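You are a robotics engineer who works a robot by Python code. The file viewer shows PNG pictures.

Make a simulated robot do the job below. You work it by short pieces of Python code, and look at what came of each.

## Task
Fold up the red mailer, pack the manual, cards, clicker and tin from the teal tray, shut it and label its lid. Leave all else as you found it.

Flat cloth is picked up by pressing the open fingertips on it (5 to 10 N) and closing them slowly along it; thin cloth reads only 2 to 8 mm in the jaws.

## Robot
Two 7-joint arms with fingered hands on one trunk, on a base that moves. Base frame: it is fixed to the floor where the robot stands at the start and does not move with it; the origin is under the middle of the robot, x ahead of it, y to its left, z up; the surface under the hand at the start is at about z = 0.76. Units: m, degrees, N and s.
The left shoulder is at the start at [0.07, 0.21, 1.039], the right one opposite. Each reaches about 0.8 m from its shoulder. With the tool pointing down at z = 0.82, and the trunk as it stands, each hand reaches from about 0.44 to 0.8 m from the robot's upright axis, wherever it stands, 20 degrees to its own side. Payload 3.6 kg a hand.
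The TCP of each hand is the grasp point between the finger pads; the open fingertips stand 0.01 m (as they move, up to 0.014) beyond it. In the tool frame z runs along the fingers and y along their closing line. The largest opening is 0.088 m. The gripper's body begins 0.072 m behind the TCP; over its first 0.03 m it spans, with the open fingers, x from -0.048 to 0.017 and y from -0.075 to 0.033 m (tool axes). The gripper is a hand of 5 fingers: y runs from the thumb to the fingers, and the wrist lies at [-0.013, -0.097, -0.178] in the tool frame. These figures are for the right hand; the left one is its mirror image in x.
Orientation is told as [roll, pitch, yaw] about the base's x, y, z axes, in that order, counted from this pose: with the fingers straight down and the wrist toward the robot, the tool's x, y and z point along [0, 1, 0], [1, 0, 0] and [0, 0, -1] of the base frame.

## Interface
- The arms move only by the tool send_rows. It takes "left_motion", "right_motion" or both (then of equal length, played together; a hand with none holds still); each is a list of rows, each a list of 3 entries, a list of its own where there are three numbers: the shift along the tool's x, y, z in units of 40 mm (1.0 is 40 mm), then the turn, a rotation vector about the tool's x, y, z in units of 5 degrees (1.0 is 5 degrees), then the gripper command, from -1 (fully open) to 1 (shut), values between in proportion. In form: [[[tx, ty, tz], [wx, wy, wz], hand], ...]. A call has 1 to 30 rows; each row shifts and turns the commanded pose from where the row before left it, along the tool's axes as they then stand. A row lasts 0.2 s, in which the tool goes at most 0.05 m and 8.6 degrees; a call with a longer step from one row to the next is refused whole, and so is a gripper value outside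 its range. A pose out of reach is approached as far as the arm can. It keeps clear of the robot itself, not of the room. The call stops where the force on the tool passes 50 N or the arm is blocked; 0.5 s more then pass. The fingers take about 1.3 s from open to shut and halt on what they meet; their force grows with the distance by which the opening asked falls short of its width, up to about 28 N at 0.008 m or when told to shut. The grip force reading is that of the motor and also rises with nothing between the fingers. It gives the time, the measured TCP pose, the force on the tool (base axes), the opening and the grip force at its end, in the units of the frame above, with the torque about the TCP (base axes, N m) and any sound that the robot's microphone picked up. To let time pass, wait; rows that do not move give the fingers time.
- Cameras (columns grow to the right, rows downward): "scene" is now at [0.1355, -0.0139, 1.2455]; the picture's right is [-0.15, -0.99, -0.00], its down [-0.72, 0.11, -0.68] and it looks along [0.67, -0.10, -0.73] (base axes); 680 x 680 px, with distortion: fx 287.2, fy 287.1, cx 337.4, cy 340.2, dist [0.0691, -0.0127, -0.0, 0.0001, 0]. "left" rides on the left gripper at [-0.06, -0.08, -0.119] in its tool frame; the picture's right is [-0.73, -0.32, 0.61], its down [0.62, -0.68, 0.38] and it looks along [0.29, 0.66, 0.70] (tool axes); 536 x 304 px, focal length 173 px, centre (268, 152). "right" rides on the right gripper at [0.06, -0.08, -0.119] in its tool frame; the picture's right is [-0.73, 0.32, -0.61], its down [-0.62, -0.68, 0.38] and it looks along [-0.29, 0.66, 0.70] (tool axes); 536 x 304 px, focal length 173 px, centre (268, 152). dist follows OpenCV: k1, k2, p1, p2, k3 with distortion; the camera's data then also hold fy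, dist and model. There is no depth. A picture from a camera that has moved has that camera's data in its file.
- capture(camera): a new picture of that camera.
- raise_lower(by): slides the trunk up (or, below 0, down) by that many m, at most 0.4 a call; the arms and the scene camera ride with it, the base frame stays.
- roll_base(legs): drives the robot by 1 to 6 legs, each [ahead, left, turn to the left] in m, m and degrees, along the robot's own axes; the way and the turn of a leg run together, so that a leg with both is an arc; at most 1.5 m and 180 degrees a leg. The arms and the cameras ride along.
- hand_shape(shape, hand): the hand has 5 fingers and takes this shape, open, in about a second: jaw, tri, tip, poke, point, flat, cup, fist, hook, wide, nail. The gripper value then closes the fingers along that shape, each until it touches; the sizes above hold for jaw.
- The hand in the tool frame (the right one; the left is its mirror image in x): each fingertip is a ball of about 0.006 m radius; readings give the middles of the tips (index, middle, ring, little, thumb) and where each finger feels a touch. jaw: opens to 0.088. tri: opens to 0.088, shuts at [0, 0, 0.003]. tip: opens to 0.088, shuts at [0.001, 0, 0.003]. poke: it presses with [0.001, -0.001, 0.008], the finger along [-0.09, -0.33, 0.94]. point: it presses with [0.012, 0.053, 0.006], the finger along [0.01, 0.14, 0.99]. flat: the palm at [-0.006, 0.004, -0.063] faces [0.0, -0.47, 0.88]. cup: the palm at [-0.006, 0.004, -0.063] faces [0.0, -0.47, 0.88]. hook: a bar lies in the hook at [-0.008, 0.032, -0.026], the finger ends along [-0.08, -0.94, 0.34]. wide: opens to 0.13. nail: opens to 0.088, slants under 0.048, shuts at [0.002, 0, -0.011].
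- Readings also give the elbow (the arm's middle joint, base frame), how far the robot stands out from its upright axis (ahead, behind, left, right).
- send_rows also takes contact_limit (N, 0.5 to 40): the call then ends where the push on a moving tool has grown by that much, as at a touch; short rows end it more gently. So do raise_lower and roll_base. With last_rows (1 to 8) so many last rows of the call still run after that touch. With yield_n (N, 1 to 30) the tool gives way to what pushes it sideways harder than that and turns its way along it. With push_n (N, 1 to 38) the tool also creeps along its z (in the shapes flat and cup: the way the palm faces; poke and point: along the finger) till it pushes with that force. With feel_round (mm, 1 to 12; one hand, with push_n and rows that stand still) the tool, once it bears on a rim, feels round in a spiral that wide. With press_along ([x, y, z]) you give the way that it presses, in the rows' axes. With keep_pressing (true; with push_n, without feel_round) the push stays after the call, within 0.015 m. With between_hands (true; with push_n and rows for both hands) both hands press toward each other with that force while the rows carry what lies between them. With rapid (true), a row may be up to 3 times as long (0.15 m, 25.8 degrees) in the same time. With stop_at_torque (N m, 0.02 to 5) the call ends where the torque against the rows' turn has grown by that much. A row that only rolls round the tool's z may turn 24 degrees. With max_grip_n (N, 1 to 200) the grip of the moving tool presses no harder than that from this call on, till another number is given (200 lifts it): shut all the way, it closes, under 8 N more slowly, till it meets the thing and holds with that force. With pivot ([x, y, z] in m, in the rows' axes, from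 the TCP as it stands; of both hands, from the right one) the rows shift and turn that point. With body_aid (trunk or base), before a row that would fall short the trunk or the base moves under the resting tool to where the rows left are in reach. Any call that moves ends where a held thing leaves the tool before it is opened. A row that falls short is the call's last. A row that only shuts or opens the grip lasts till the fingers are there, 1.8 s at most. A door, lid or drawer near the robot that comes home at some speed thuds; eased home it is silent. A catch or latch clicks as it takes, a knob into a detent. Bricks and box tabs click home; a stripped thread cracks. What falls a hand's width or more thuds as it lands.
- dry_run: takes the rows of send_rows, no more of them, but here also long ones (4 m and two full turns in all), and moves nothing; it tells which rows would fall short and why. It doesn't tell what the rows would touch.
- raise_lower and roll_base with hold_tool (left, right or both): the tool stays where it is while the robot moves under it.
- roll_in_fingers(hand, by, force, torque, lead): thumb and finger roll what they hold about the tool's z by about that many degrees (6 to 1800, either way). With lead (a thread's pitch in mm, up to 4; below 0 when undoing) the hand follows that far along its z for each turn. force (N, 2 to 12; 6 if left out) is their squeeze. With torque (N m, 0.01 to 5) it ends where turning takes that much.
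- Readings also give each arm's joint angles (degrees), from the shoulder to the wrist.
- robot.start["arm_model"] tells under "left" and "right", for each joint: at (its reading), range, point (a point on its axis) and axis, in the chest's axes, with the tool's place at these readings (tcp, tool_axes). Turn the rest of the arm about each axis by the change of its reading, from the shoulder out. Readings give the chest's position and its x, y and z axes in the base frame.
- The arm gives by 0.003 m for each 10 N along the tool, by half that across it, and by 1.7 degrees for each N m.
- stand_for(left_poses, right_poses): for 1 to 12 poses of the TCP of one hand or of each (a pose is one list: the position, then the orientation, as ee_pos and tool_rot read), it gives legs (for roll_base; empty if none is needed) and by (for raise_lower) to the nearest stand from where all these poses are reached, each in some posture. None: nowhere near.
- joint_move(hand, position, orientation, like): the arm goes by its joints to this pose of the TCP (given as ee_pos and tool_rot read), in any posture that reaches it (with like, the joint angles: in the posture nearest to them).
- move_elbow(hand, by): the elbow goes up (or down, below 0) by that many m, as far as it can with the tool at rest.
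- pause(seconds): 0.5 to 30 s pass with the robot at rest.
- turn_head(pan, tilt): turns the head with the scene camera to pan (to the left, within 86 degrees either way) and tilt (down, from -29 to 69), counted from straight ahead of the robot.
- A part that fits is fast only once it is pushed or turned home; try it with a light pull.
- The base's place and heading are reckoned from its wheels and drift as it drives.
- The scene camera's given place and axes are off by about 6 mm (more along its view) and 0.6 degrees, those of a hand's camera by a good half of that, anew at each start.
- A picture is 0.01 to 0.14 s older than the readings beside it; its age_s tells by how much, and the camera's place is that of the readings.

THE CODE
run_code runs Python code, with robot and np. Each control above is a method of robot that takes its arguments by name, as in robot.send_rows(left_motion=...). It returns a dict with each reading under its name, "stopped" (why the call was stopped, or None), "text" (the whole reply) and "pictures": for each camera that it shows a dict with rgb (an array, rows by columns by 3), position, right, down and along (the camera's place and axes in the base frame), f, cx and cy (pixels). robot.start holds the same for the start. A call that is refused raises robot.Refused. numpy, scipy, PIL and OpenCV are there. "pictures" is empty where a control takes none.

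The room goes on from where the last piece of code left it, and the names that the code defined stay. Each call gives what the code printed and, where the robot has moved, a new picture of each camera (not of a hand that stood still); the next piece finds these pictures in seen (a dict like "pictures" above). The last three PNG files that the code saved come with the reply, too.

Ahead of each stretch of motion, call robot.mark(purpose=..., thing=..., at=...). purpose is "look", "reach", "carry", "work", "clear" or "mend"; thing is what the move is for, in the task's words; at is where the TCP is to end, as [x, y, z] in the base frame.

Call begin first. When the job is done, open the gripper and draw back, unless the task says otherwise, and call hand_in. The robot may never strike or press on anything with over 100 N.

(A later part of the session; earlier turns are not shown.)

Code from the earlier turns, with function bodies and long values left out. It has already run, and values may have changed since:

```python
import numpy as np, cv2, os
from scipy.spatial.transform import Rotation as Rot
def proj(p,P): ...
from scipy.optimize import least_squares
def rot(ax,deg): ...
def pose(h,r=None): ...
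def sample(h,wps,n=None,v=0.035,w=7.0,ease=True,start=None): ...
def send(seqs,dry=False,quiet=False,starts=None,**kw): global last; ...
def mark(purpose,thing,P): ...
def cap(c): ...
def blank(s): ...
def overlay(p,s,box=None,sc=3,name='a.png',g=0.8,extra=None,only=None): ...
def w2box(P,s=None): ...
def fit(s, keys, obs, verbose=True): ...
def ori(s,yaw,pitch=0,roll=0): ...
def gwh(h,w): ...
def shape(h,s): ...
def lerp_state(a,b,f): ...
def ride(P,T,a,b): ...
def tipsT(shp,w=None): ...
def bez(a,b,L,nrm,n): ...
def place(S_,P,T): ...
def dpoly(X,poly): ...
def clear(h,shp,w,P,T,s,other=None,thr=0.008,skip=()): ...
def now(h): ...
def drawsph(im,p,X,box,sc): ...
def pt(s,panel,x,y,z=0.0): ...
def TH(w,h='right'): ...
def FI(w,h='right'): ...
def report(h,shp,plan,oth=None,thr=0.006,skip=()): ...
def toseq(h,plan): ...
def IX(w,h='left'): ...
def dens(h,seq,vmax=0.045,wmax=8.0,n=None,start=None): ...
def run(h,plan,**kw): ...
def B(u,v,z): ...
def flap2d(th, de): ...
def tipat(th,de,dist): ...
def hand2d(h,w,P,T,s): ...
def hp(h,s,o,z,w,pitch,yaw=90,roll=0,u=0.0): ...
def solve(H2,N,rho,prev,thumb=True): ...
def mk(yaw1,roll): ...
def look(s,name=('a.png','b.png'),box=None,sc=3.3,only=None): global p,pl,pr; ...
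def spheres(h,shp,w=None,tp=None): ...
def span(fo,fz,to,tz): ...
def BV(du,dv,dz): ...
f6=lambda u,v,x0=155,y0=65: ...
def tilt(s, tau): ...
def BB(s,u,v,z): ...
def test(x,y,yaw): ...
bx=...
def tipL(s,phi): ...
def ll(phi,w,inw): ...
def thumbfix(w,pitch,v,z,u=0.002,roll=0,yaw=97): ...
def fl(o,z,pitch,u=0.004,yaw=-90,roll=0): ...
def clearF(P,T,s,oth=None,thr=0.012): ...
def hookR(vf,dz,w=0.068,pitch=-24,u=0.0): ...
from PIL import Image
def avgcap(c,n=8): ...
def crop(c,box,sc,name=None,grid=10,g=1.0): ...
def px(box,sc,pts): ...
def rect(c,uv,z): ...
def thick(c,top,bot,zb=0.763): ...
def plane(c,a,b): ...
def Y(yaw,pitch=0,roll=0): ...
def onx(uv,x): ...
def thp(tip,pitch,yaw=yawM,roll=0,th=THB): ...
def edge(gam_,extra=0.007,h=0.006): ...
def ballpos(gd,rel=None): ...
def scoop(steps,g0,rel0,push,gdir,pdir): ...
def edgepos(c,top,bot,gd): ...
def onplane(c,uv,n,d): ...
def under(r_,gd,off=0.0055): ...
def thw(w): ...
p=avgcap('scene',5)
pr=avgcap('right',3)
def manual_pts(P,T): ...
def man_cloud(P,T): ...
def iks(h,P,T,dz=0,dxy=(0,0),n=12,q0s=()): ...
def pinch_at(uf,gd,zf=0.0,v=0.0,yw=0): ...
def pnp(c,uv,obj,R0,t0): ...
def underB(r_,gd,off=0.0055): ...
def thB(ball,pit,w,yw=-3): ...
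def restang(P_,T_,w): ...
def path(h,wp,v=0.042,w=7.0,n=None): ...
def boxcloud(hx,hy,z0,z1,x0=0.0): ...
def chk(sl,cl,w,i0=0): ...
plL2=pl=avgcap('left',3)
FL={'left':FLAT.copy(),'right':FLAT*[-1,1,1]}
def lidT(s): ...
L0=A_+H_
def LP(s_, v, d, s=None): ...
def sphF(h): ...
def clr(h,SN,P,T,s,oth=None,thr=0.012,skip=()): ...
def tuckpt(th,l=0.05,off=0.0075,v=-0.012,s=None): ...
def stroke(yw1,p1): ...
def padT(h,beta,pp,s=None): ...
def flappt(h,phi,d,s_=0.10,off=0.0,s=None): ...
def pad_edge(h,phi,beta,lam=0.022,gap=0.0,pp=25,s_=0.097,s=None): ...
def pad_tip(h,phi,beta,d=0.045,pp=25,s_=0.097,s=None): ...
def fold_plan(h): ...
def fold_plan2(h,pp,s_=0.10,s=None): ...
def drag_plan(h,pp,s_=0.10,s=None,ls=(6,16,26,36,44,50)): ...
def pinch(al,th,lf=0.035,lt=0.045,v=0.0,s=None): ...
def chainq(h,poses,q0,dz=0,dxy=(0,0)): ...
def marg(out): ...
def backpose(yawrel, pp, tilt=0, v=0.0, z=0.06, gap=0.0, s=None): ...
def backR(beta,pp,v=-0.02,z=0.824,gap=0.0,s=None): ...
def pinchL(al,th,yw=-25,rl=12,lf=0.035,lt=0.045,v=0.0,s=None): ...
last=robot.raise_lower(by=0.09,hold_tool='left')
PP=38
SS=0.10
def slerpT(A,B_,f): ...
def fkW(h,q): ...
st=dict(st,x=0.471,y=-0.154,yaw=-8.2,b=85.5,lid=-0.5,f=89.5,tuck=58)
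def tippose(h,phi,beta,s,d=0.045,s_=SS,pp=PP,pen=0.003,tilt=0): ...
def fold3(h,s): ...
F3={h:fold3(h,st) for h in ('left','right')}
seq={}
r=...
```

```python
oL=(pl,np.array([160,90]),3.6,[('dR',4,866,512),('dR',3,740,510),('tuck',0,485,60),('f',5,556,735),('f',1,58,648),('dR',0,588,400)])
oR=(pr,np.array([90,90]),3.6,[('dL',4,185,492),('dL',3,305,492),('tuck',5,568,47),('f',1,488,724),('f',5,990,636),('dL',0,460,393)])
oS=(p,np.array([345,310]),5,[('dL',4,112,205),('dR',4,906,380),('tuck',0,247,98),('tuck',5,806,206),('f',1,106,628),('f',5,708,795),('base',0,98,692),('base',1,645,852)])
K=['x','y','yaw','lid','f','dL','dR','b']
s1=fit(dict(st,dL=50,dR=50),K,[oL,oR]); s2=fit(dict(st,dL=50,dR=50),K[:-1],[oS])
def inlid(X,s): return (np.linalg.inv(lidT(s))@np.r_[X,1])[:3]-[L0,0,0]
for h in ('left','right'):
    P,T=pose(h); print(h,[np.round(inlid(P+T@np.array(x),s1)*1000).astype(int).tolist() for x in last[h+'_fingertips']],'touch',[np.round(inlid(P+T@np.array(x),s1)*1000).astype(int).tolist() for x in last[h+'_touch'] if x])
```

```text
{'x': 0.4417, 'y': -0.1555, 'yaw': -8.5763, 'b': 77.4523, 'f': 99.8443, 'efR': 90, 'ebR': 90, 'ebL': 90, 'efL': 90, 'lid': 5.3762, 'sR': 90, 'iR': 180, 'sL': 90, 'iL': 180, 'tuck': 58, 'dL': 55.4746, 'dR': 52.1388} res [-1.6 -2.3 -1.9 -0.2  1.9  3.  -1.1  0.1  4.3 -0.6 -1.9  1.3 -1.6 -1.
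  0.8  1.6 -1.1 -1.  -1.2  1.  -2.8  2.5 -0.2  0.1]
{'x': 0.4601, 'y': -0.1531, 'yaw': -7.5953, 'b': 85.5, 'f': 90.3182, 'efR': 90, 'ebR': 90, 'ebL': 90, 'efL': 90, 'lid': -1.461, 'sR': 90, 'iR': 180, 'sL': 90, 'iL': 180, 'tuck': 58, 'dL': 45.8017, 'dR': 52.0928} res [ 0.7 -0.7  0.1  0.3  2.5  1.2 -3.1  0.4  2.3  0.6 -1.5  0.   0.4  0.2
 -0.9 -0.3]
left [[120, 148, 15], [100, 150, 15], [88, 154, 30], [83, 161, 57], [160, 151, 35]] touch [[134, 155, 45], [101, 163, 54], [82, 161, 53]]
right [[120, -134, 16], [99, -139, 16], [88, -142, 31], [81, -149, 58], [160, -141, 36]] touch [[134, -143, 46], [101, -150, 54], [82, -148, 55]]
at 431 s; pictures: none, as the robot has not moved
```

```python
s1=fit(dict(st,dL=50,dR=50,f=90,b=86),['x','y','yaw','lid','dL','dR'],[oL,oR])
SNh={h:spheres(h,None,tp=last[h+'_fingertips']) for h in ('left','right')}
def flap_angle(h,P,T,s):
    S_,N=SNh[h]; X=place(S_,P,T); k='dL' if h=='left' else 'dR'; who=None
    for ph in np.arange(130,-1,-0.5):
        d=dpoly(X[:,:3],blank(dict(s,**{k:ph}))[k][1])-X[:,3]-0.0013
        if d.min()<0: return ph,N[d.argmin()]
    return 0,None
for h in ('left','right'):
    P,T=pose(h); print(h,flap_angle(h,P,T,s1),[np.round(inlid(P+T@np.array(x),s1)*1000).astype(int).tolist() for x in last[h+'_fingertips']])
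```

```text
{'x': 0.4548, 'y': -0.1574, 'yaw': -8.5899, 'b': 86, 'f': 90, 'efR': 90, 'ebR': 90, 'ebL': 90, 'efL': 90, 'lid': -2.1085, 'sR': 90, 'iR': 180, 'sL': 90, 'iL': 180, 'tuck': 58, 'dL': 56.4068, 'dR': 52.5398} res [-1.  -1.7 -1.6 -0.3  3.   2.9 -0.7  0.3  4.4 -0.4 -1.3  0.5 -2.1 -0.3
  0.6  1.6 -2.2 -1.3 -1.7  1.2 -3.   2.7 -0.9 -0.8]
left (np.float64(43.5), 'f2_8') [[119, 148, 15], [98, 150, 15], [87, 154, 30], [82, 161, 58], [159, 151, 34]]
right (np.float64(62.5), 'f3_8') [[119, -134, 15], [97, -139, 16], [87, -142, 31], [80, -150, 59], [158, -141, 34]]
at 431 s; pictures: none, as the robot has not moved
```

```python
def tipW(h,i): P,T=pose(h); return P+T@np.array(last[h+'_fingertips'][i])
def topx(cam,X,o,sc): return np.round((proj(cam,X)[0]-np.array(o)+0.5)*sc)
print('L cam',[topx(pl,tipW('right',i),(160,90),3.6) for i in (4,3)],'seen (928,447),(764,519)',topx(pl,tipW('left',4),(160,90),3.6))
print('R cam',[topx(pr,tipW('left',i),(90,90),3.6) for i in (4,3)],'seen (128,428),(283,503)',topx(pr,tipW('right',4),(90,90),3.6))
print('S cam',[topx(p,tipW(h,i),(345,310),5) for h in ('left','right') for i in (4,3)],'seen (153,122),(100,283),(915,280),(850,458)')
def dots(cam,box,sc,name):
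    im=crop(cam,box,sc,None)
    for h in ('left','right'):
        for i in range(5):
            u=topx(cam,tipW(h,i),box[:2],sc).astype(int); cv2.circle(im,tuple(int(x) for x in u),3,(0,255,0),-1)
    Image.fromarray(im).save(name)
dots(pl,(340,170,460,290),7,'c1.png'); dots(pr,(90,170,210,290),7,'c2.png'); dots(p,(345,310,545,430),5.5,'c3.png')
```

```text
L cam [array([923., 449.]), array([756., 518.])] seen (928,447),(764,519) [351.  61.]
R cam [array([103., 433.]), array([265., 506.])] seen (128,428),(283,503) [680.  55.]
S cam [array([161., 138.]), array([107., 290.]), array([923., 306.]), array([862., 479.])] seen (153,122),(100,283),(915,280),(850,458)
at 431 s; pictures: c1.png, c2.png, c3.png
```

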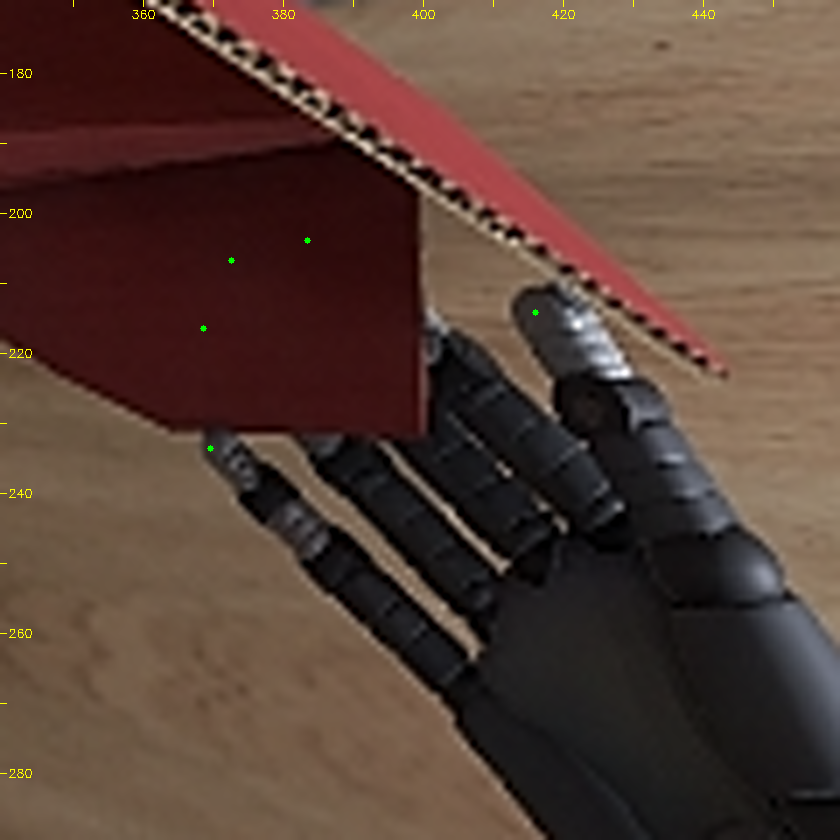

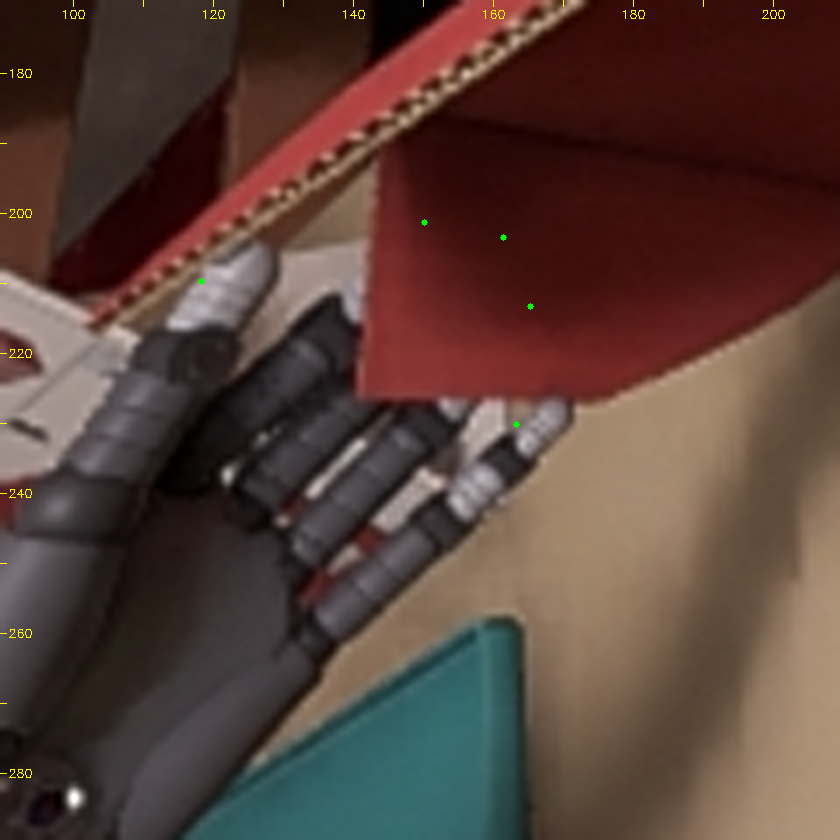

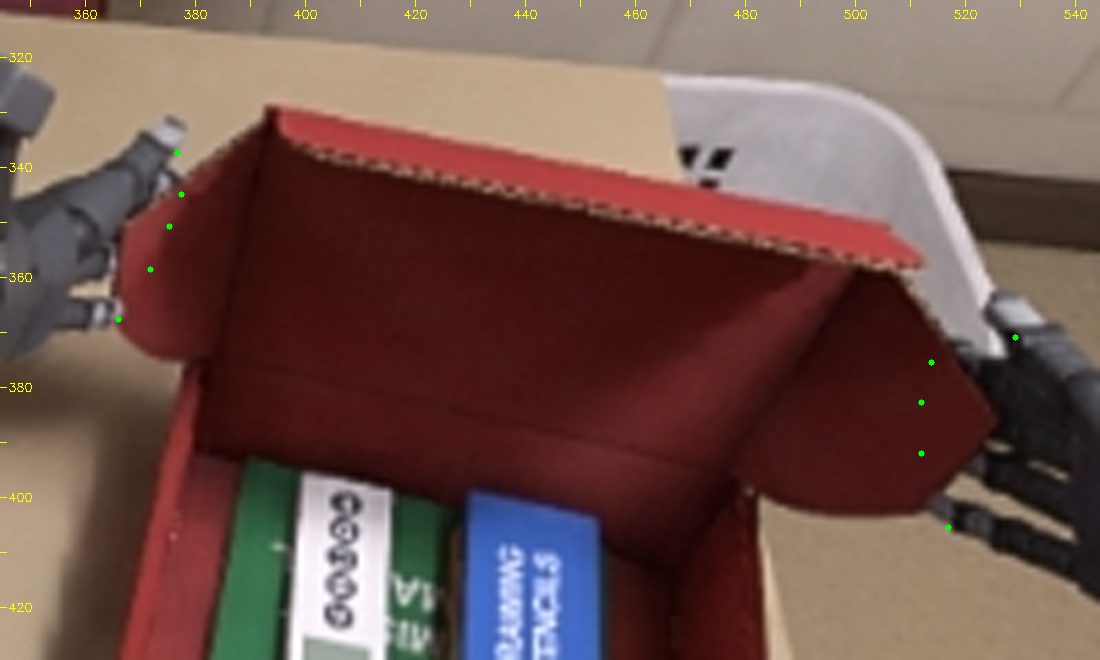

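```python
print([k for k in pl.keys()])
def adj(c,x):
    # x: rot (deg) about cam axes, pos (mm) along cam axes
    A=np.c_[c['right'],c['down'],c['along']]; A2=A@Rot.from_rotvec(np.radians(x[:3])).as_matrix()
    return dict(c,right=A2[:,0],down=A2[:,1],along=A2[:,2],position=c['position']+A@np.array(x[3:6])/1000)
p_raw=dict(p,position=p['position']-[0.011,0,0])
tipobs={'left':[(tipW('right',4),px((340,170,0,0),7,[(540,315)])[0]),(tipW('right',3),px((340,170,0,0),7,[(220,448)])[0]),(tipW('left',4),px((160,90,0,0),3.6,[(358,55)])[0])],
        'right':[(tipW('left',4),px((90,170,0,0),7,[(248,272)])[0]),(tipW('left',3),px((90,170,0,0),7,[(552,415)])[0]),(tipW('right',4),px((90,90,0,0),3.6,[(688,52)])[0])],
        'scene':[(tipW('left',4),px((345,310,0,0),5.5,[(171,131)])[0]),(tipW('left',3),px((345,310,0,0),5.5,[(112,312)])[0]),(tipW('right',4),px((345,310,0,0),5.5,[(1003,311)])[0]),(tipW('right',3),px((345,310,0,0),5.5,[(938,508)])[0])]}
OB={'left':oL,'right':oR,'scene':(p_raw,)+oS[1:]}
KK=['x','y','yaw','lid','b','dL','dR','f']
def resB(z):
    t=dict(st); t.update({k:(v/1000 if k in 'xy' else v) for k,v in zip(KK,z)}); Bk=blank(t); out=[(z[4]-86)/2,(z[7]-90)/2]
    for j,nm in enumerate(('left','right','scene')):
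        x=z[8+6*j:14+6*j]; c=adj(OB[nm][0],x); o,sc=OB[nm][1:3]
        for n,i,u,v in OB[nm][3]: out+=list((proj(c,Bk[n][1][i])[0]-(np.array([u,v])/sc+o-0.5))/1.0)
        for X,uv in tipobs[nm]: out+=list((proj(c,X)[0]-uv)/1.0)
        k=1.0 if nm=='scene' else 0.6
        out+=list(x[:3]/(0.7*k))+list(x[3:]/(6*k))
    return out
q=least_squares(resB,[455,-155,-8,0,86,50,50,90]+[0]*18)
print(dict(zip(KK,np.round(q.x[:8],1)))); print(np.round(q.x[8:].reshape(3,6),1)); print(np.round(q.fun,1))
```

```text
['position', 'right', 'down', 'along', 'f', 'cx', 'cy', 'age_s', 'rgb']
{'x': np.float64(454.6), 'y': np.float64(-154.4), 'yaw': np.float64(-8.1), 'lid': np.float64(-3.2), 'b': np.float64(87.1), 'dL': np.float64(48.2), 'dR': np.float64(53.4), 'f': np.float64(90.1)}
[[ 0.  -0.2 -0.1 -0.3  1.7  2.3]
 [-0.  -0.5  0.3 -2.3  1.5 -1.8]
 [ 0.3  0.   0.4  4.9  0.6  8.5]]
[ 0.6  0.1 -0.1 -1.  -1.5  0.3  1.2  1.1 -0.8  0.4  1.6  0.3 -1.5  0.3
  1.5 -0.3 -0.   0.2 -1.2 -0.8  0.1 -0.4 -0.3 -0.1  0.5  0.6 -0.1 -1.4
  1.5  0.5 -1.1  0.8  1.3  0.4 -1.6  0.3  1.1  0.2 -1.5  0.2 -0.9  0.1
  1.5 -0.6 -0.1 -1.1  0.7 -0.6  0.4 -0.5  0.4 -0.4  0.4  0.3  1.7  0.5
 -2.6 -0.2  1.5  0.2 -1.   0.2 -0.2  0.1 -0.4  0.1 -0.7  0.9 -0.4 -1.3
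  0.8  0.2  0.8 -0.5  0.4  0.1  0.6  0.8  0.1  1.4]
at 431 s; pictures: none, as the robot has not moved
```

```python
CAL={nm:q.x[8+6*j:14+6*j].copy() for j,nm in enumerate(('left','right','scene'))}
def look(s,name=('a.png','b.png'),box=(300,270,580,520),sc=3.6,only=None):
    global p,pl,pr
    p=adj(cap('scene'),CAL['scene']); pl=adj(cap('left'),CAL['left']); pr=adj(cap('right'),CAL['right'])
    overlay(p,s,box or bx,sc,name[0],only=only)
    Image.fromarray(np.vstack([overlay(pl,s,None,2,None,only=only),overlay(pr,s,None,2,None,only=only)])).save(name[1])
st=dict(st,x=0.4546,y=-0.1544,yaw=-8.1,lid=-3.2,b=87.1,f=90,dL=48,dR=53)
for h in ('left','right'):
    P,T=pose(h); print(h,flap_angle(h,P,T,st),[np.round(inlid(P+T@np.array(x),st)*1000).astype(int).tolist() for x in last[h+'_fingertips']])
def sq(h,phi,beta,tilt,dm,sm,s,ref=1):
    sg=1 if h=='left' else -1
    T_,hh,n=padT(h,beta,PP,s); T_=rot(rot([0,0,1],s['yaw'])@np.array([1.,0,0]),-sg*tilt)@T_
    m=T_@np.array(last[h+'_fingertips'][ref]); k='dL' if h=='left' else 'dR'
    poly=blank(dict(s,**{k:phi}))[k][1]; S_,N=SNh[h]
    for v in np.arange(0.17,0.09,-0.0005):
        P=LP(sm,sg*v,dm,s)-m; X=place(S_,P,T_); d=dpoly(X[:,:3],poly)-X[:,3]-0.0013
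        if d.min()<0: break
    return P,T_,N[d.argmin()]
for h in ('left',):
    for ph,be,ti,dm in ((66,20,6,0.023),(78,17,9,0.028),(89,14,11,0.031),(99,13,12,0.032)):
        P,T,w_=sq(h,ph,be,ti,dm,0.100,st); s_=dict(st,dL=ph,dR=ph)
        print(h,ph,np.round(P,4),w_,clr(h,SNh[h],P,T,s_,thr=0.01),[np.round(inlid(P+T@np.array(x),s_)*1000).astype(int).tolist() for x in last[h+'_fingertips']])
    ring=inlid(P+T@np.array(last[h+'_fingertips'][2]),st); print(ring)
    for l,b_ in ((6,89),(16,90),(26,90),(36,90),(44,90),(50,90)):
        s_=dict(st,lid=l,b=b_,dL=99,dR=99); P2=LP(ring[0],ring[1],ring[2],s_)-T@np.array(last[h+'_fingertips'][2])
        print(' lid',l,np.round(P2,3),flap_angle(h,P2,T,s_),clr(h,SNh[h],P2,T,s_,thr=0.01),[np.round(inlid(P2+T@np.array(x),s_)*1000).astype(int).tolist() for x in last[h+'_fingertips']])
```

```text
left (np.float64(54.0), 'f3_8') [[119, 144, 12], [98, 147, 11], [87, 150, 27], [82, 158, 54], [159, 147, 31]]
right (np.float64(59.5), 'f3_8') [[119, -138, 14], [97, -143, 15], [87, -145, 31], [80, -153, 58], [158, -144, 33]]
left 66 [ 0.4768 -0.0639  0.9892] f3_8 ['dL:f3_8 -0'] [[121, 134, 23], [100, 135, 23], [89, 138, 39], [83, 144, 66], [161, 139, 42]]
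left 78 [ 0.4732 -0.0721  0.9924] f2_8 ['dL:f2_8 -0'] [[121, 127, 28], [100, 127, 28], [89, 128, 44], [83, 133, 71], [161, 133, 47]]
left 89 [ 0.4717 -0.0807  0.9948] f2_8 ['dL:f2_8 -0'] [[121, 120, 31], [100, 119, 31], [89, 120, 47], [83, 123, 75], [160, 127, 50]]
left 99 [ 0.4709 -0.0861  0.9959] f1_8 ['dL:f1_8 -0'] [[121, 115, 32], [100, 114, 32], [89, 114, 48], [83, 117, 76], [160, 123, 51]]
[0.0887 0.1136 0.048 ]
 lid 6 [ 0.451 -0.083  0.987] (np.float64(99.5), 'f1_8') ['dL:f1_8 -0'] [[117, 115, 26], [97, 114, 30], [89, 114, 48], [89, 117, 76], [160, 123, 37]]
 lid 16 [ 0.435 -0.081  0.975] (np.float64(101.0), 'f0_8') ['dL:f0_8 -1'] [[113, 115, 21], [93, 114, 29], [89, 114, 48], [94, 117, 76], [156, 123, 24]]
 lid 26 [ 0.424 -0.079  0.961] (np.float64(103.5), 'f0_8') ['lid:th_10 9', 'tuck:th_3 8', 'dL:f0_8 -1'] [[108, 115, 17], [90, 114, 28], [89, 114, 48], [99, 117, 75], [151, 123, 12]]
 lid 36 [ 0.415 -0.078  0.946] (np.float64(106.5), 'f0_8') ['lid:th_10 4', 'tuck:th_2 6', 'dL:f0_8 -2'] [[102, 115, 14], [86, 114, 29], [89, 114, 48], [103, 117, 72], [144, 123, 2]]
 lid 44 [ 0.41  -0.077  0.933] (np.float64(108.5), 'f0_8') ['lid:th_9 4', 'tuck:th_3 8', 'dL:f0_8 -2'] [[97, 115, 13], [84, 114, 29], [89, 114, 48], [107, 117, 70], [137, 123, -5]]
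 lid 50 [ 0.407 -0.077  0.923] (np.float64(109.5), 'f0_8') ['lid:th_7 4', 'tuck:th_6 9', 'iL:f3_8 10', 'dL:f0_8 -2'] [[93, 115, 12], [82, 114, 30], [89, 114, 48], [109, 117, 68], [131, 123, -10]]
at 431 s; pictures: none, as the robot has not moved
```

```python
W={h:[sq(h,ph,be,ti,dm,0.100,st)[:2]+(-1,) for ph,be,ti,dm in ((66,20,6,0.023),(78,17,9,0.028),(89,14,11,0.031),(100,13,12,0.032))] for h in ('left','right')}
seq={h:path(h,W[h],v=0.008,n=9) for h in W}
print([len(v) for v in seq.values()],[np.round(W[h][-1][0],4) for h in W])
r=send(seq,dry=True)
if 'every row' in r['text']:
    mark('work','dust flaps',seq['left'][-1][0])
    r=send(seq)
    st=dict(st,dL=96,dR=96); look(st)
    for h in ('left','right'):
        P,T=pose(h); print(h,[np.round(inlid(P+T@np.array(x),st)*1000).astype(int).tolist() for x in last[h+'_fingertips']])
```

```text
[9, 9] [array([ 0.4707, -0.0871,  0.9959]), array([ 0.4519, -0.225 ,  0.9968])]
every row is in reach
left fingertips at the last pose, as now bent (base frame): [[0.575, -0.246, 0.963], [0.572, -0.246, 0.941], [0.555, -0.246, 0.933], [0.526, -0.243, 0.93], [0.56, -0.236, 1.004]]
right fingertips at the last pose, as now bent (base frame): [[0.575, -0.471, 0.962], [0.572, -0.472, 0.941], [0.554, -0.47, 0.933], [0.526, -0.473, 0.929], [0.56, -0.482, 1.003]]
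L pos [ 0.473  -0.0868  0.9967] rpy [-77.8  35.1  15.3] F [1.1 1.8 0.6] M [ 0.18 -0.02  0.14] w 0.0 gf 0.0 q [ 21  20 -48 114  21 -50 124]
R pos [ 0.4544 -0.2267  0.9968] rpy [ 77.4  35.3 -32.1] F [-0.9 -2.6 -0.3] M [-0.17  0.04 -0.14] w 0.0808 gf 0.1 q [-19  56  -2 125  54 -30 110]
   > left_touch: [[-0.0094, 0.08, -0.0157], [0.009, 0.0892, -0.0124], [0.0268, 0.0806, -0.0154], -, -]
   > right_touch: [-, [-0.0093, 0.0877, -0.0119], [-0.0278, 0.0798, -0.0147], -, -]
   > left joints allow a turn about the tool's z of: [360.0, -150.0]
   > right joints allow a turn about the tool's z of: [140.0, -140.0]
left [[121, 116, 28], [99, 116, 31], [89, 112, 46], [83, 114, 75], [161, 122, 49]]
right [[121, -118, 28], [100, -116, 30], [88, -117, 46], [83, -119, 73], [161, -126, 47]]
at 433 s; pictures: scene, right, left, a.png, b.png
```

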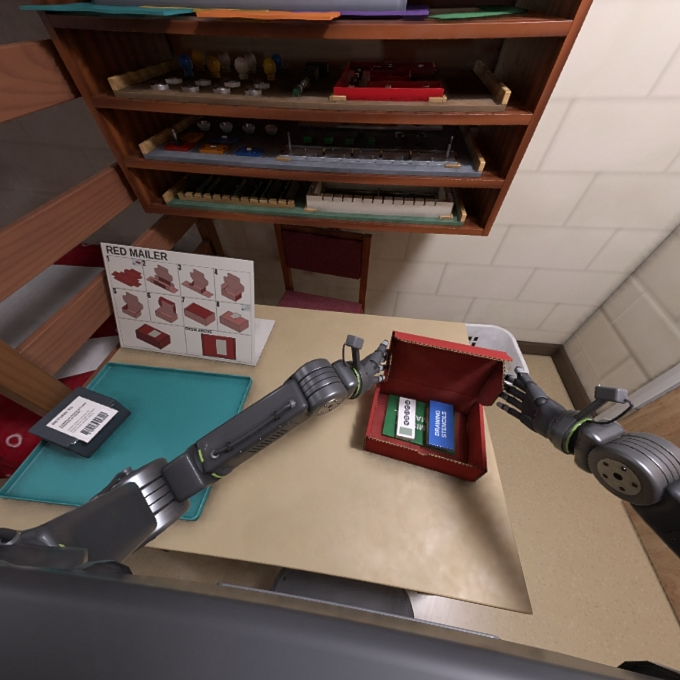

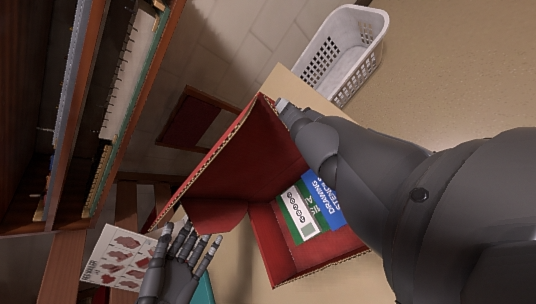

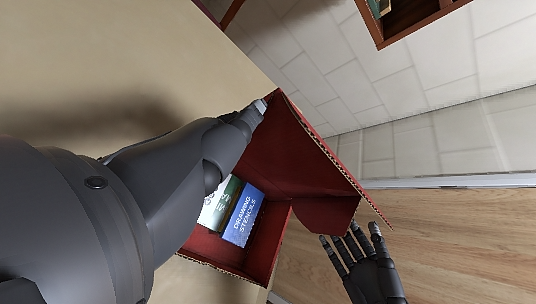

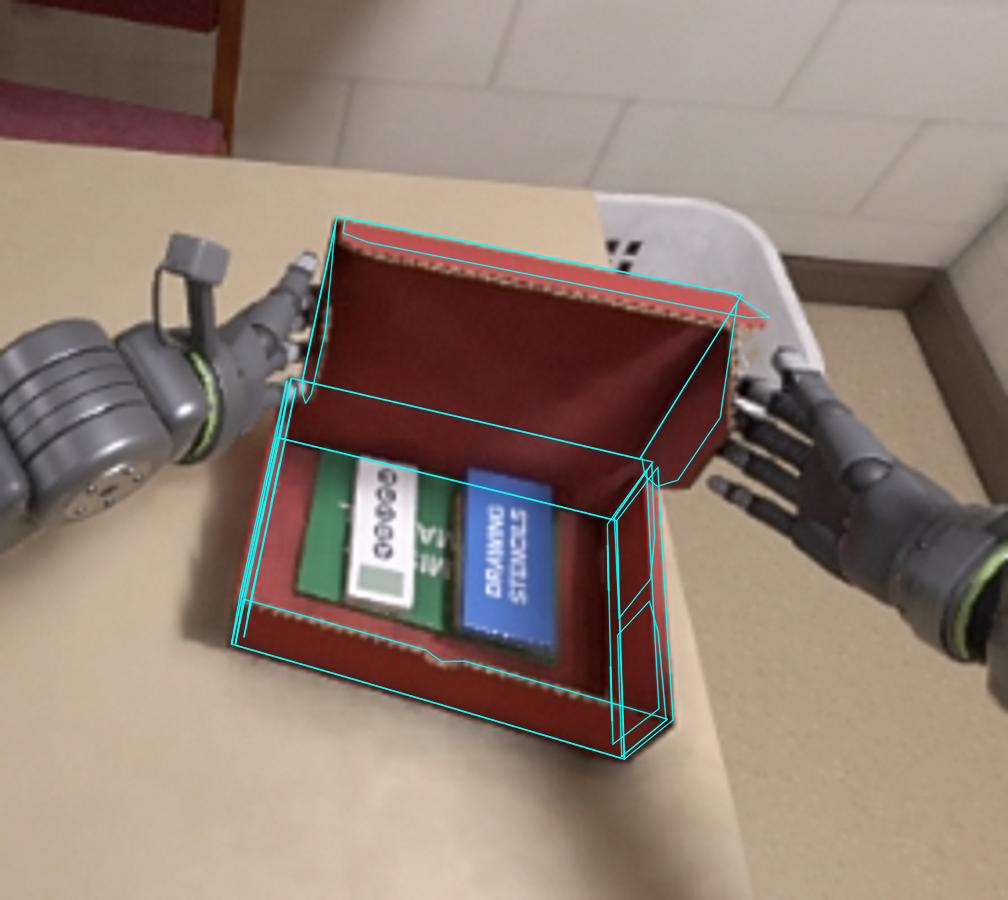

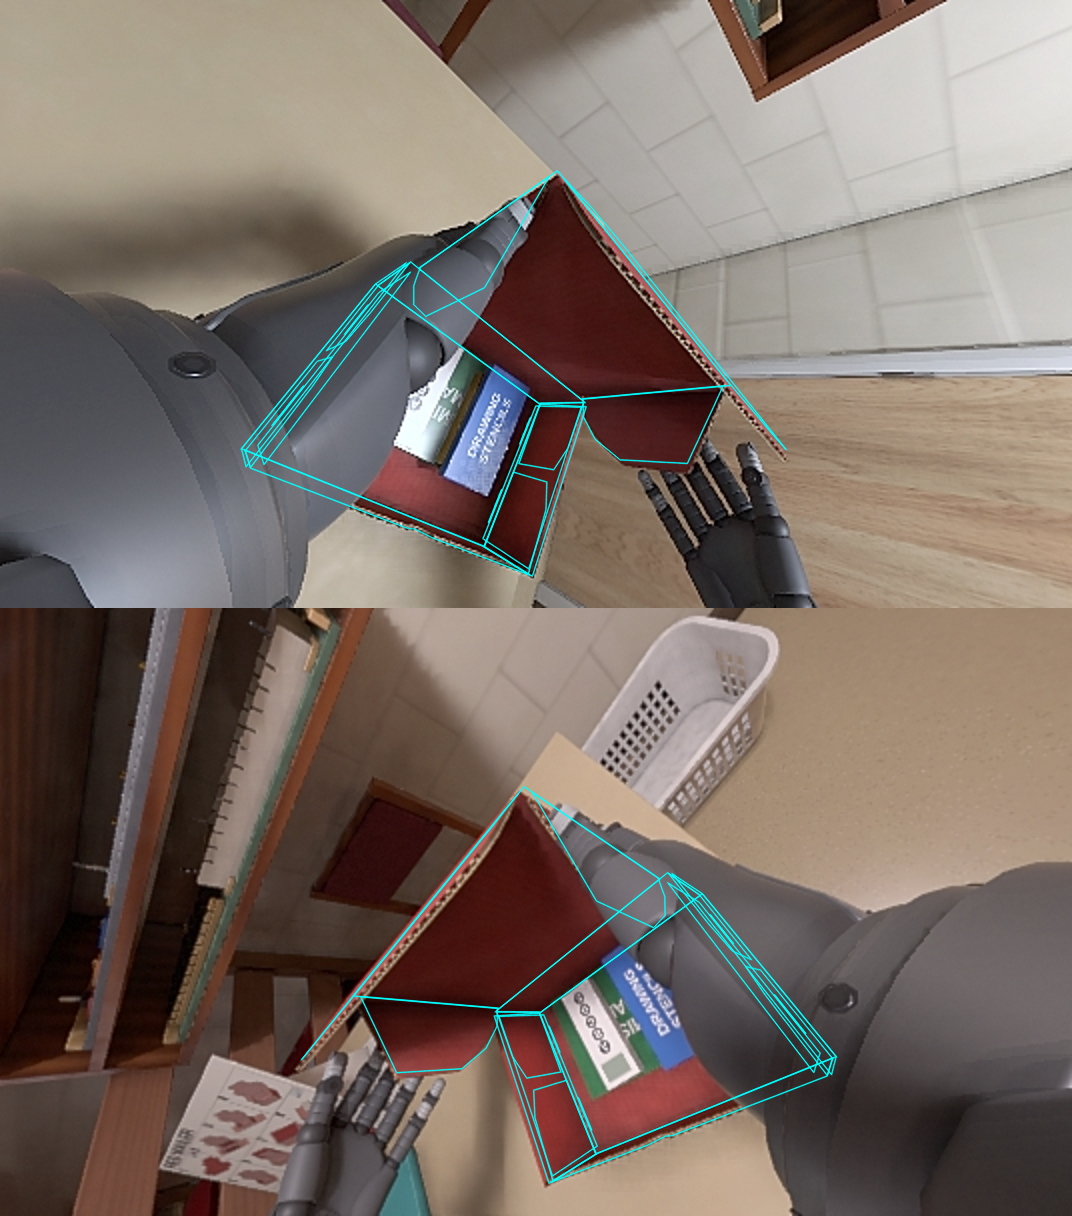

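```python
DR={}
for h,dv in (('left',-0.0015),('right',0.0045)):
    P,T=pose(h); m=(np.array(last[h+'_fingertips'][1])+np.array(last[h+'_fingertips'][2]))/2
    c=inlid(P+T@m,st)+[0,dv,0]; DR[h]=(T,m,c)
def dragpose(h,l,b_=90,dv=0,s=None):
    T,m,c=DR[h]; sg=1 if h=='left' else -1
    return LP(c[0],c[1]+sg*dv,c[2],dict(s or st,lid=l,b=b_))-T@m,T,-1
seq={h:path(h,[dragpose(h,0,88),dragpose(h,10,89.5),dragpose(h,21,90)],v=0.008,n=9) for h in DR}
print([len(v) for v in seq.values()])
r=send(seq,dry=True)
if 'every row' in r['text']:
    mark('work','mailer lid',seq['left'][-1][0])
    r=send(seq)
    st=dict(st,lid=21,b=90,dL=97,dR=97); look(st)
    for h in ('left','right'):
        P,T=pose(h); print(h,[np.round(inlid(P+T@np.array(x),st)*1000).astype(int).tolist() for x in last[h+'_fingertips']])
```

```text
[9, 9]
every row is in reach
left fingertips at the last pose, as now bent (base frame): [[0.531, -0.244, 0.939], [0.527, -0.245, 0.918], [0.509, -0.247, 0.909], [0.481, -0.246, 0.906], [0.515, -0.237, 0.98]]
right fingertips at the last pose, as now bent (base frame): [[0.531, -0.469, 0.938], [0.526, -0.467, 0.917], [0.509, -0.468, 0.907], [0.481, -0.47, 0.905], [0.515, -0.477, 0.98]]
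L pos [ 0.4247 -0.0827  0.9739] rpy [-77.9  35.1  15.1] F [-0.4  0.3  0.6] M [ 0.07 -0.02  0.07] w 0.0 gf 0.2 q [ 12  22 -49 119  15 -48 125]
R pos [ 0.4089 -0.2154  0.9735] rpy [ 77.6  35.3 -31.8] F [ 0.2 -1.7  0.3] M [-0.07 -0.04 -0.07] w 0.0002 gf 0.0 q [-31  52   1 129  48 -26 109]
   > left_touch: [-, [0.009, 0.0883, -0.0111], -, -, -]
   > right_touch: [[0.0099, 0.0798, -0.0148], [-0.0078, 0.0873, -0.0132], -, -, -]
   > left joints allow a turn about the tool's z of: [350.0, -90.0]
   > right joints allow a turn about the tool's z of: [150.0, -140.0]
left [[115, 113, 19], [96, 111, 31], [94, 111, 51], [102, 111, 78], [160, 119, 19]]
right [[114, -113, 18], [96, -112, 28], [92, -112, 49], [100, -114, 75], [158, -121, 17]]
at 436 s; pictures: scene, right, left, a.png, b.png
```

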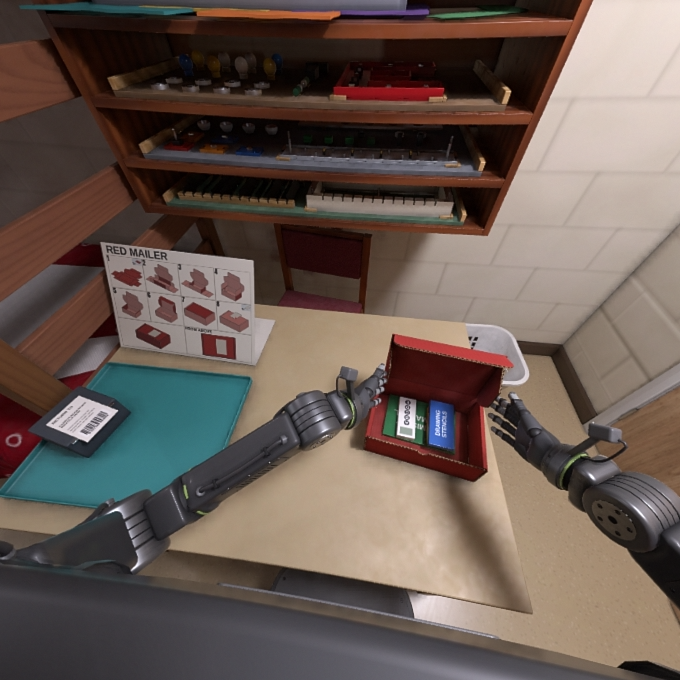

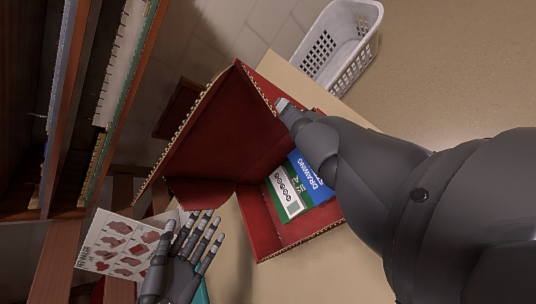

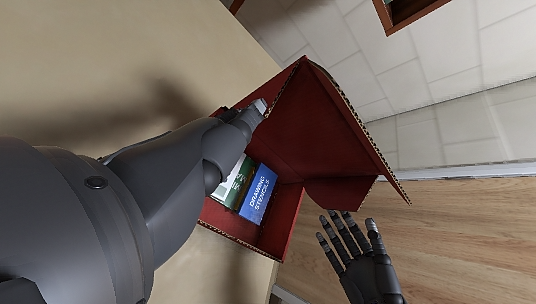

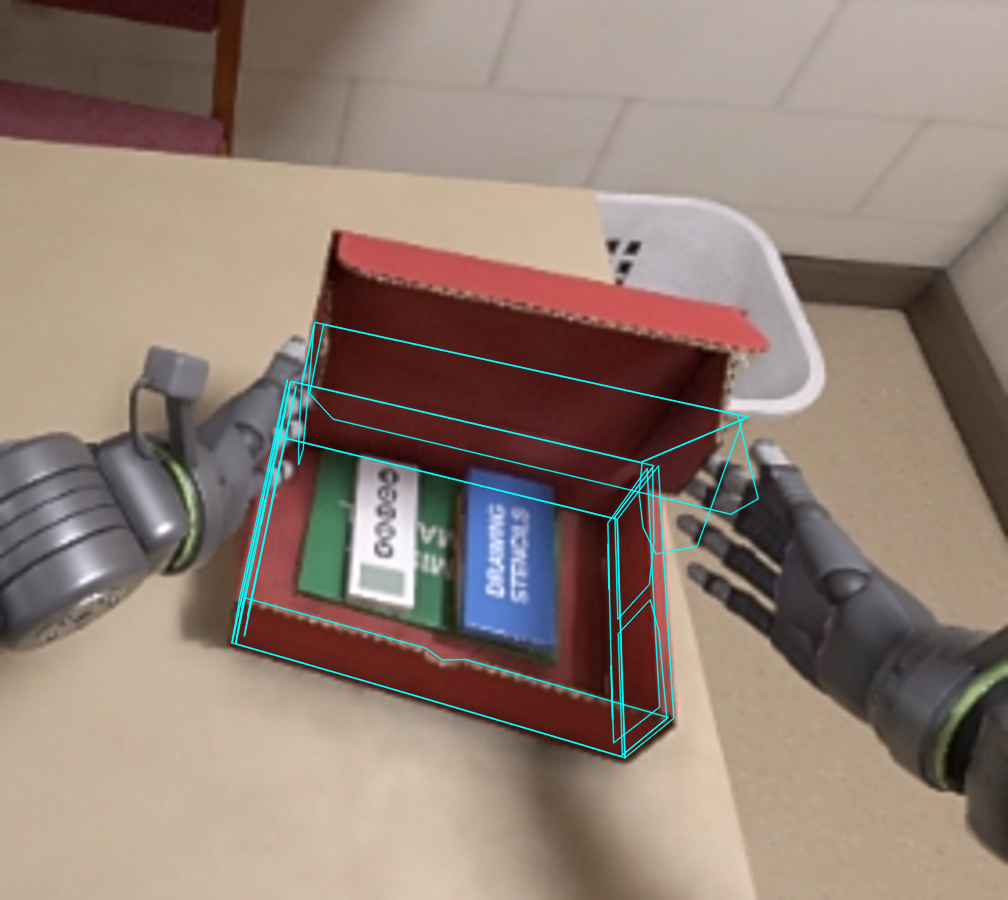

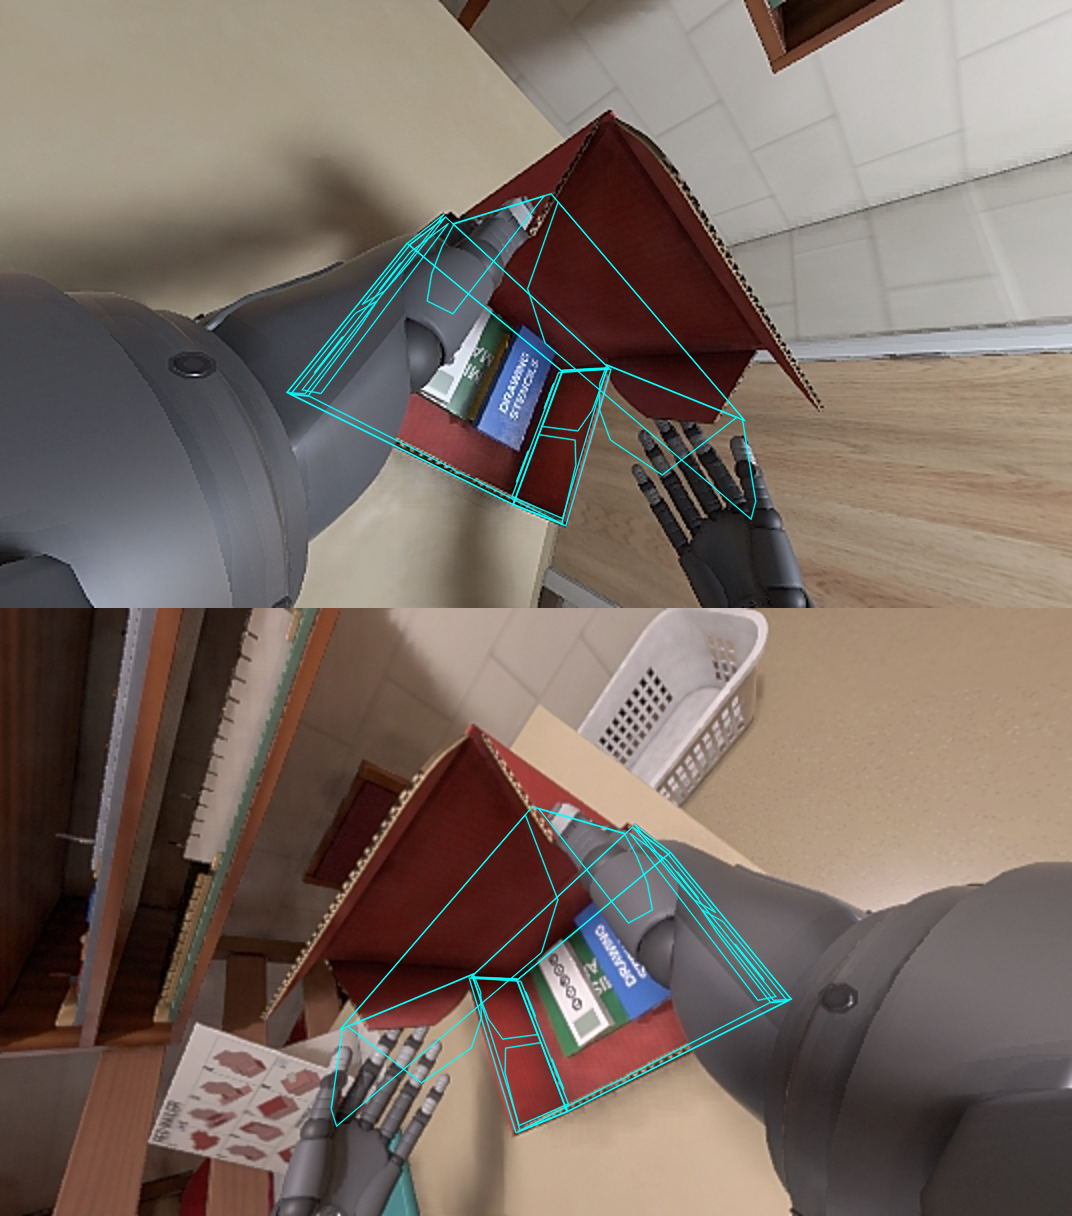

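```python
oS=(p,np.array([300,270]),3.6,[('tuck',0,337,232),('tuck',5,745,310),('base',0,233,645),('base',1,625,758),('f',5,670,724)])
oL=(pl,np.array([0,0]),2,[('tuck',0,610,113),('dR',4,715,423),('dR',3,655,418),('f',5,566,524)])
oR=(pr,np.array([0,0]),2,[('tuck',5,474,118),('dL',4,365,421),('dL',3,432,419),('f',1,515,526)])
st=fit(dict(st,lid=0,b=88.5),['x','y','yaw','lid','dL','dR'],[oS,oL,oR]); st['tuck']=60
for h in ('left','right'):
    P,T=pose(h); print(h,[np.round(inlid(P+T@np.array(x),st)*1000).astype(int).tolist() for x in last[h+'_fingertips']])
def hp(h,beta,tilt,sm,vm,dm,s,pp=PP):
    sg=1 if h=='left' else -1
    T_,hh,n=padT(h,beta,pp,s); T_=rot(rot([0,0,1],s['yaw'])@np.array([1.,0,0]),-sg*tilt)@T_
    return LP(sm,sg*vm,dm,s)-T_@np.array(last[h+'_fingertips'][1]),T_
SNh={h:spheres(h,None,tp=last[h+'_fingertips']) for h in ('left','right')}
for be,ti in ((8,15),(10,18),(6,12)):
  print('beta',be,'tilt',ti)
  for l in (0,15,30,45,60):
    s_=dict(st,lid=l,dL=93,dR=93); h='left'; P,T=hp(h,be,ti,0.105,0.1165,-0.008,s_)
    print('  ',l,flap_angle(h,P,T,s_),clr(h,SNh[h],P,T,s_,thr=0.006),[np.round(inlid(P+T@np.array(x),s_)*1000).astype(int).tolist() for x in last[h+'_fingertips']])
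```

```text
{'x': 0.4538, 'y': -0.1551, 'yaw': -8.1077, 'b': 88.5, 'f': 90, 'efR': 90, 'ebR': 90, 'ebL': 90, 'efL': 90, 'lid': -1.3431, 'sR': 90, 'iR': 180, 'sL': 90, 'iL': 180, 'tuck': 58, 'dL': 92.5128, 'dR': 91.8296} res [ 2.  -0.9 -2.4 -1.1 -0.2 -0.4  0.3  0.3 -0.2 -1.5  1.6  2.3  2.4 -0.7
 -2.5  1.  -1.4  0.6 -1.7  1.8 -0.2 -0.   0.3  0.1  1.8 -1.2]
left [[97, 114, 65], [76, 112, 68], [66, 112, 86], [62, 112, 114], [139, 120, 84]]
right [[97, -112, 64], [76, -111, 66], [65, -111, 83], [61, -113, 110], [137, -120, 81]]
beta 8 tilt 15
   0 (np.float64(119.0), 'f2_8') ['lid:f1_7 1', 'dL:f3_8 -5'] [[126, 120, -12], [105, 117, -8], [96, 114, 10], [94, 112, 38], [168, 127, 5]]
   15 (np.float64(114.0), 'f2_8') ['lid:f1_7 1', 'dL:f3_8 -5'] [[124, 120, -17], [105, 116, -8], [101, 114, 12], [106, 112, 39], [170, 127, -11]]
   30 (np.float64(113.0), 'f2_8') ['lid:f1_7 2', 'dL:f3_8 -5'] [[121, 120, -22], [105, 116, -8], [106, 114, 12], [118, 112, 37], [166, 127, -28]]
   45 (np.float64(115.0), 'f2_8') ['lid:f1_8 2', 'dL:f3_8 -5'] [[117, 120, -26], [105, 116, -8], [111, 114, 11], [129, 112, 32], [159, 127, -43]]
   60 (np.float64(123.5), 'f2_8') ['lid:f1_8 2', 'dL:f3_8 -5'] [[112, 120, -28], [105, 117, -8], [116, 114, 9], [139, 112, 25], [148, 127, -56]]
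beta 10 tilt 18
   0 (np.float64(118.0), 'f2_8') ['lid:f1_7 1', 'dL:f2_8 -4'] [[126, 121, -12], [105, 116, -8], [96, 115, 10], [93, 113, 38], [167, 131, 6]]
   15 (np.float64(113.0), 'f2_8') ['lid:f1_7 1', 'dL:f2_8 -4'] [[124, 121, -17], [105, 116, -8], [101, 115, 12], [105, 113, 39], [169, 131, -11]]
   30 (np.float64(112.0), 'f2_8') ['lid:f1_7 2', 'dL:f2_8 -4'] [[121, 121, -22], [105, 116, -8], [106, 115, 12], [118, 113, 37], [166, 131, -27]]
   45 (np.float64(114.5), 'f2_8') ['lid:f1_8 2', 'dL:f2_8 -4'] [[117, 121, -25], [105, 116, -8], [111, 115, 11], [129, 113, 33], [159, 131, -42]]
   60 (np.float64(122.0), 'f2_8') ['lid:f1_8 2', 'dL:f3_8 -4'] [[112, 121, -28], [105, 117, -8], [116, 115, 9], [139, 113, 25], [148, 131, -55]]
beta 6 tilt 12
   0 (np.float64(120.0), 'f2_8') ['lid:f1_7 0', 'tuck:th_4 4', 'dL:f3_8 -6'] [[126, 119, -12], [105, 117, -8], [96, 114, 10], [94, 111, 38], [169, 123, 5]]
   15 (np.float64(114.5), 'f2_8') ['lid:f1_7 0', 'tuck:th_2 5', 'dL:f3_8 -6'] [[125, 119, -17], [105, 116, -8], [101, 114, 12], [106, 111, 39], [170, 123, -12]]
   30 (np.float64(114.0), 'f2_8') ['lid:f1_7 1', 'dL:f3_8 -6'] [[122, 119, -22], [105, 116, -8], [106, 114, 12], [118, 111, 37], [167, 123, -28]]
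   45 (np.float64(116.0), 'f2_8') ['lid:f1_8 2', 'dL:f3_8 -6'] [[117, 119, -26], [105, 116, -8], [111, 114, 11], [129, 111, 32], [159, 123, -44]]
   60 (np.float64(125.0), 'f2_8') ['lid:f1_8 2', 'dL:f3_8 -6'] [[112, 119, -28], [105, 117, -8], [116, 114, 9], [139, 111, 25], [148, 123, -57]]
at 436 s; pictures: none, as the robot has not moved
```

```python
RG=[(0.084,0.128,0.048,17,10),(0.094,0.147,0.022,24,6),(0.103,0.141,-0.010,25,6),(0.105,0.131,-0.024,24,8),(0.105,0.122,-0.017,18,11),(0.105,0.1155,-0.012,13,13)]
W={}
for h in ('left','right'):
    W[h]=[]
    for sm,vm,dm,be,ti in RG:
        P,T=hp(h,be,ti,sm,vm,dm,st); W[h].append((P,T,-1)); fa=flap_angle(h,P,T,st)
        print(h,np.round(P,3),fa,clr(h,SNh[h],P,T,st,thr=0.006,skip=('dL','dR')),[np.round(inlid(P+T@np.array(x),st)*1000).astype(int).tolist() for x in last[h+'_fingertips']])
n=max(len(path(h,W[h],v=0.012,w=4)) for h in W)
seq={h:path(h,W[h],v=0.012,w=4,n=n) for h in W}; print(n)
r=send(seq,dry=True)
```

```text
left [ 0.444 -0.068  0.979] (np.float64(81.0), 'f2_8') [] [[106, 129, 45], [84, 128, 48], [74, 129, 66], [70, 132, 93], [147, 135, 64]]
left [ 0.468 -0.048  0.984] (np.float64(52.0), 'f2_8') [] [[116, 146, 19], [94, 147, 22], [84, 151, 39], [80, 157, 66], [157, 151, 38]]
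left [ 0.499 -0.057  0.991] (np.float64(47.5), 'f3_8') [] [[125, 140, -12], [103, 141, -10], [93, 146, 7], [89, 152, 34], [166, 145, 6]]
left [ 0.512 -0.068  0.994] (np.float64(53.0), 'palm') [] [[127, 131, -27], [105, 131, -24], [95, 135, -7], [90, 141, 20], [168, 137, -8]]
left [ 0.508 -0.081  0.997] (np.float64(75.0), 'f3_8') ['lid:f2_8 5'] [[127, 123, -20], [105, 122, -17], [95, 124, 1], [91, 126, 28], [168, 130, -1]]
left [ 0.507 -0.09   1.   ] (np.float64(130.0), 'f2_8') ['lid:f2_8 -0'] [[126, 118, -15], [105, 116, -12], [95, 115, 6], [91, 116, 33], [168, 125, 3]]
right [ 0.421 -0.236  0.978] (np.float64(80.5), 'f2_8') [] [[105, -128, 46], [84, -128, 48], [72, -130, 65], [68, -133, 92], [145, -136, 63]]
right [ 0.438 -0.262  0.982] (np.float64(51.5), 'f2_8') [] [[115, -145, 20], [94, -147, 22], [82, -151, 39], [78, -159, 65], [155, -152, 37]]
right [ 0.47  -0.262  0.99 ] (np.float64(45.5), 'f3_8') [] [[124, -139, -12], [103, -141, -10], [91, -146, 6], [87, -153, 32], [164, -146, 5]]
right [ 0.486 -0.254  0.992] (np.float64(54.0), 'palm') [] [[126, -130, -26], [105, -131, -24], [93, -135, -7], [89, -142, 19], [166, -138, -9]]
right [ 0.486 -0.241  0.996] (np.float64(72.0), 'f3_8') ['lid:f2_8 5'] [[126, -123, -19], [105, -122, -17], [93, -124, 0], [89, -128, 27], [166, -131, -2]]
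right [ 0.487 -0.232  0.999] (np.float64(130.0), 'f2_8') ['lid:f2_8 -1'] [[126, -117, -14], [105, -116, -12], [93, -115, 5], [90, -117, 32], [166, -126, 3]]
14
every row is in reach
left fingertips at the last pose, as now bent (base frame): [[0.613, -0.241, 0.964], [0.609, -0.244, 0.943], [0.591, -0.243, 0.933], [0.563, -0.242, 0.931], [0.597, -0.233, 1.006]]
right fingertips at the last pose, as now bent (base frame): [[0.61, -0.475, 0.963], [0.606, -0.473, 0.942], [0.588, -0.472, 0.932], [0.56, -0.475, 0.93], [0.594, -0.483, 1.004]]
at 436 s; pictures: scene
```

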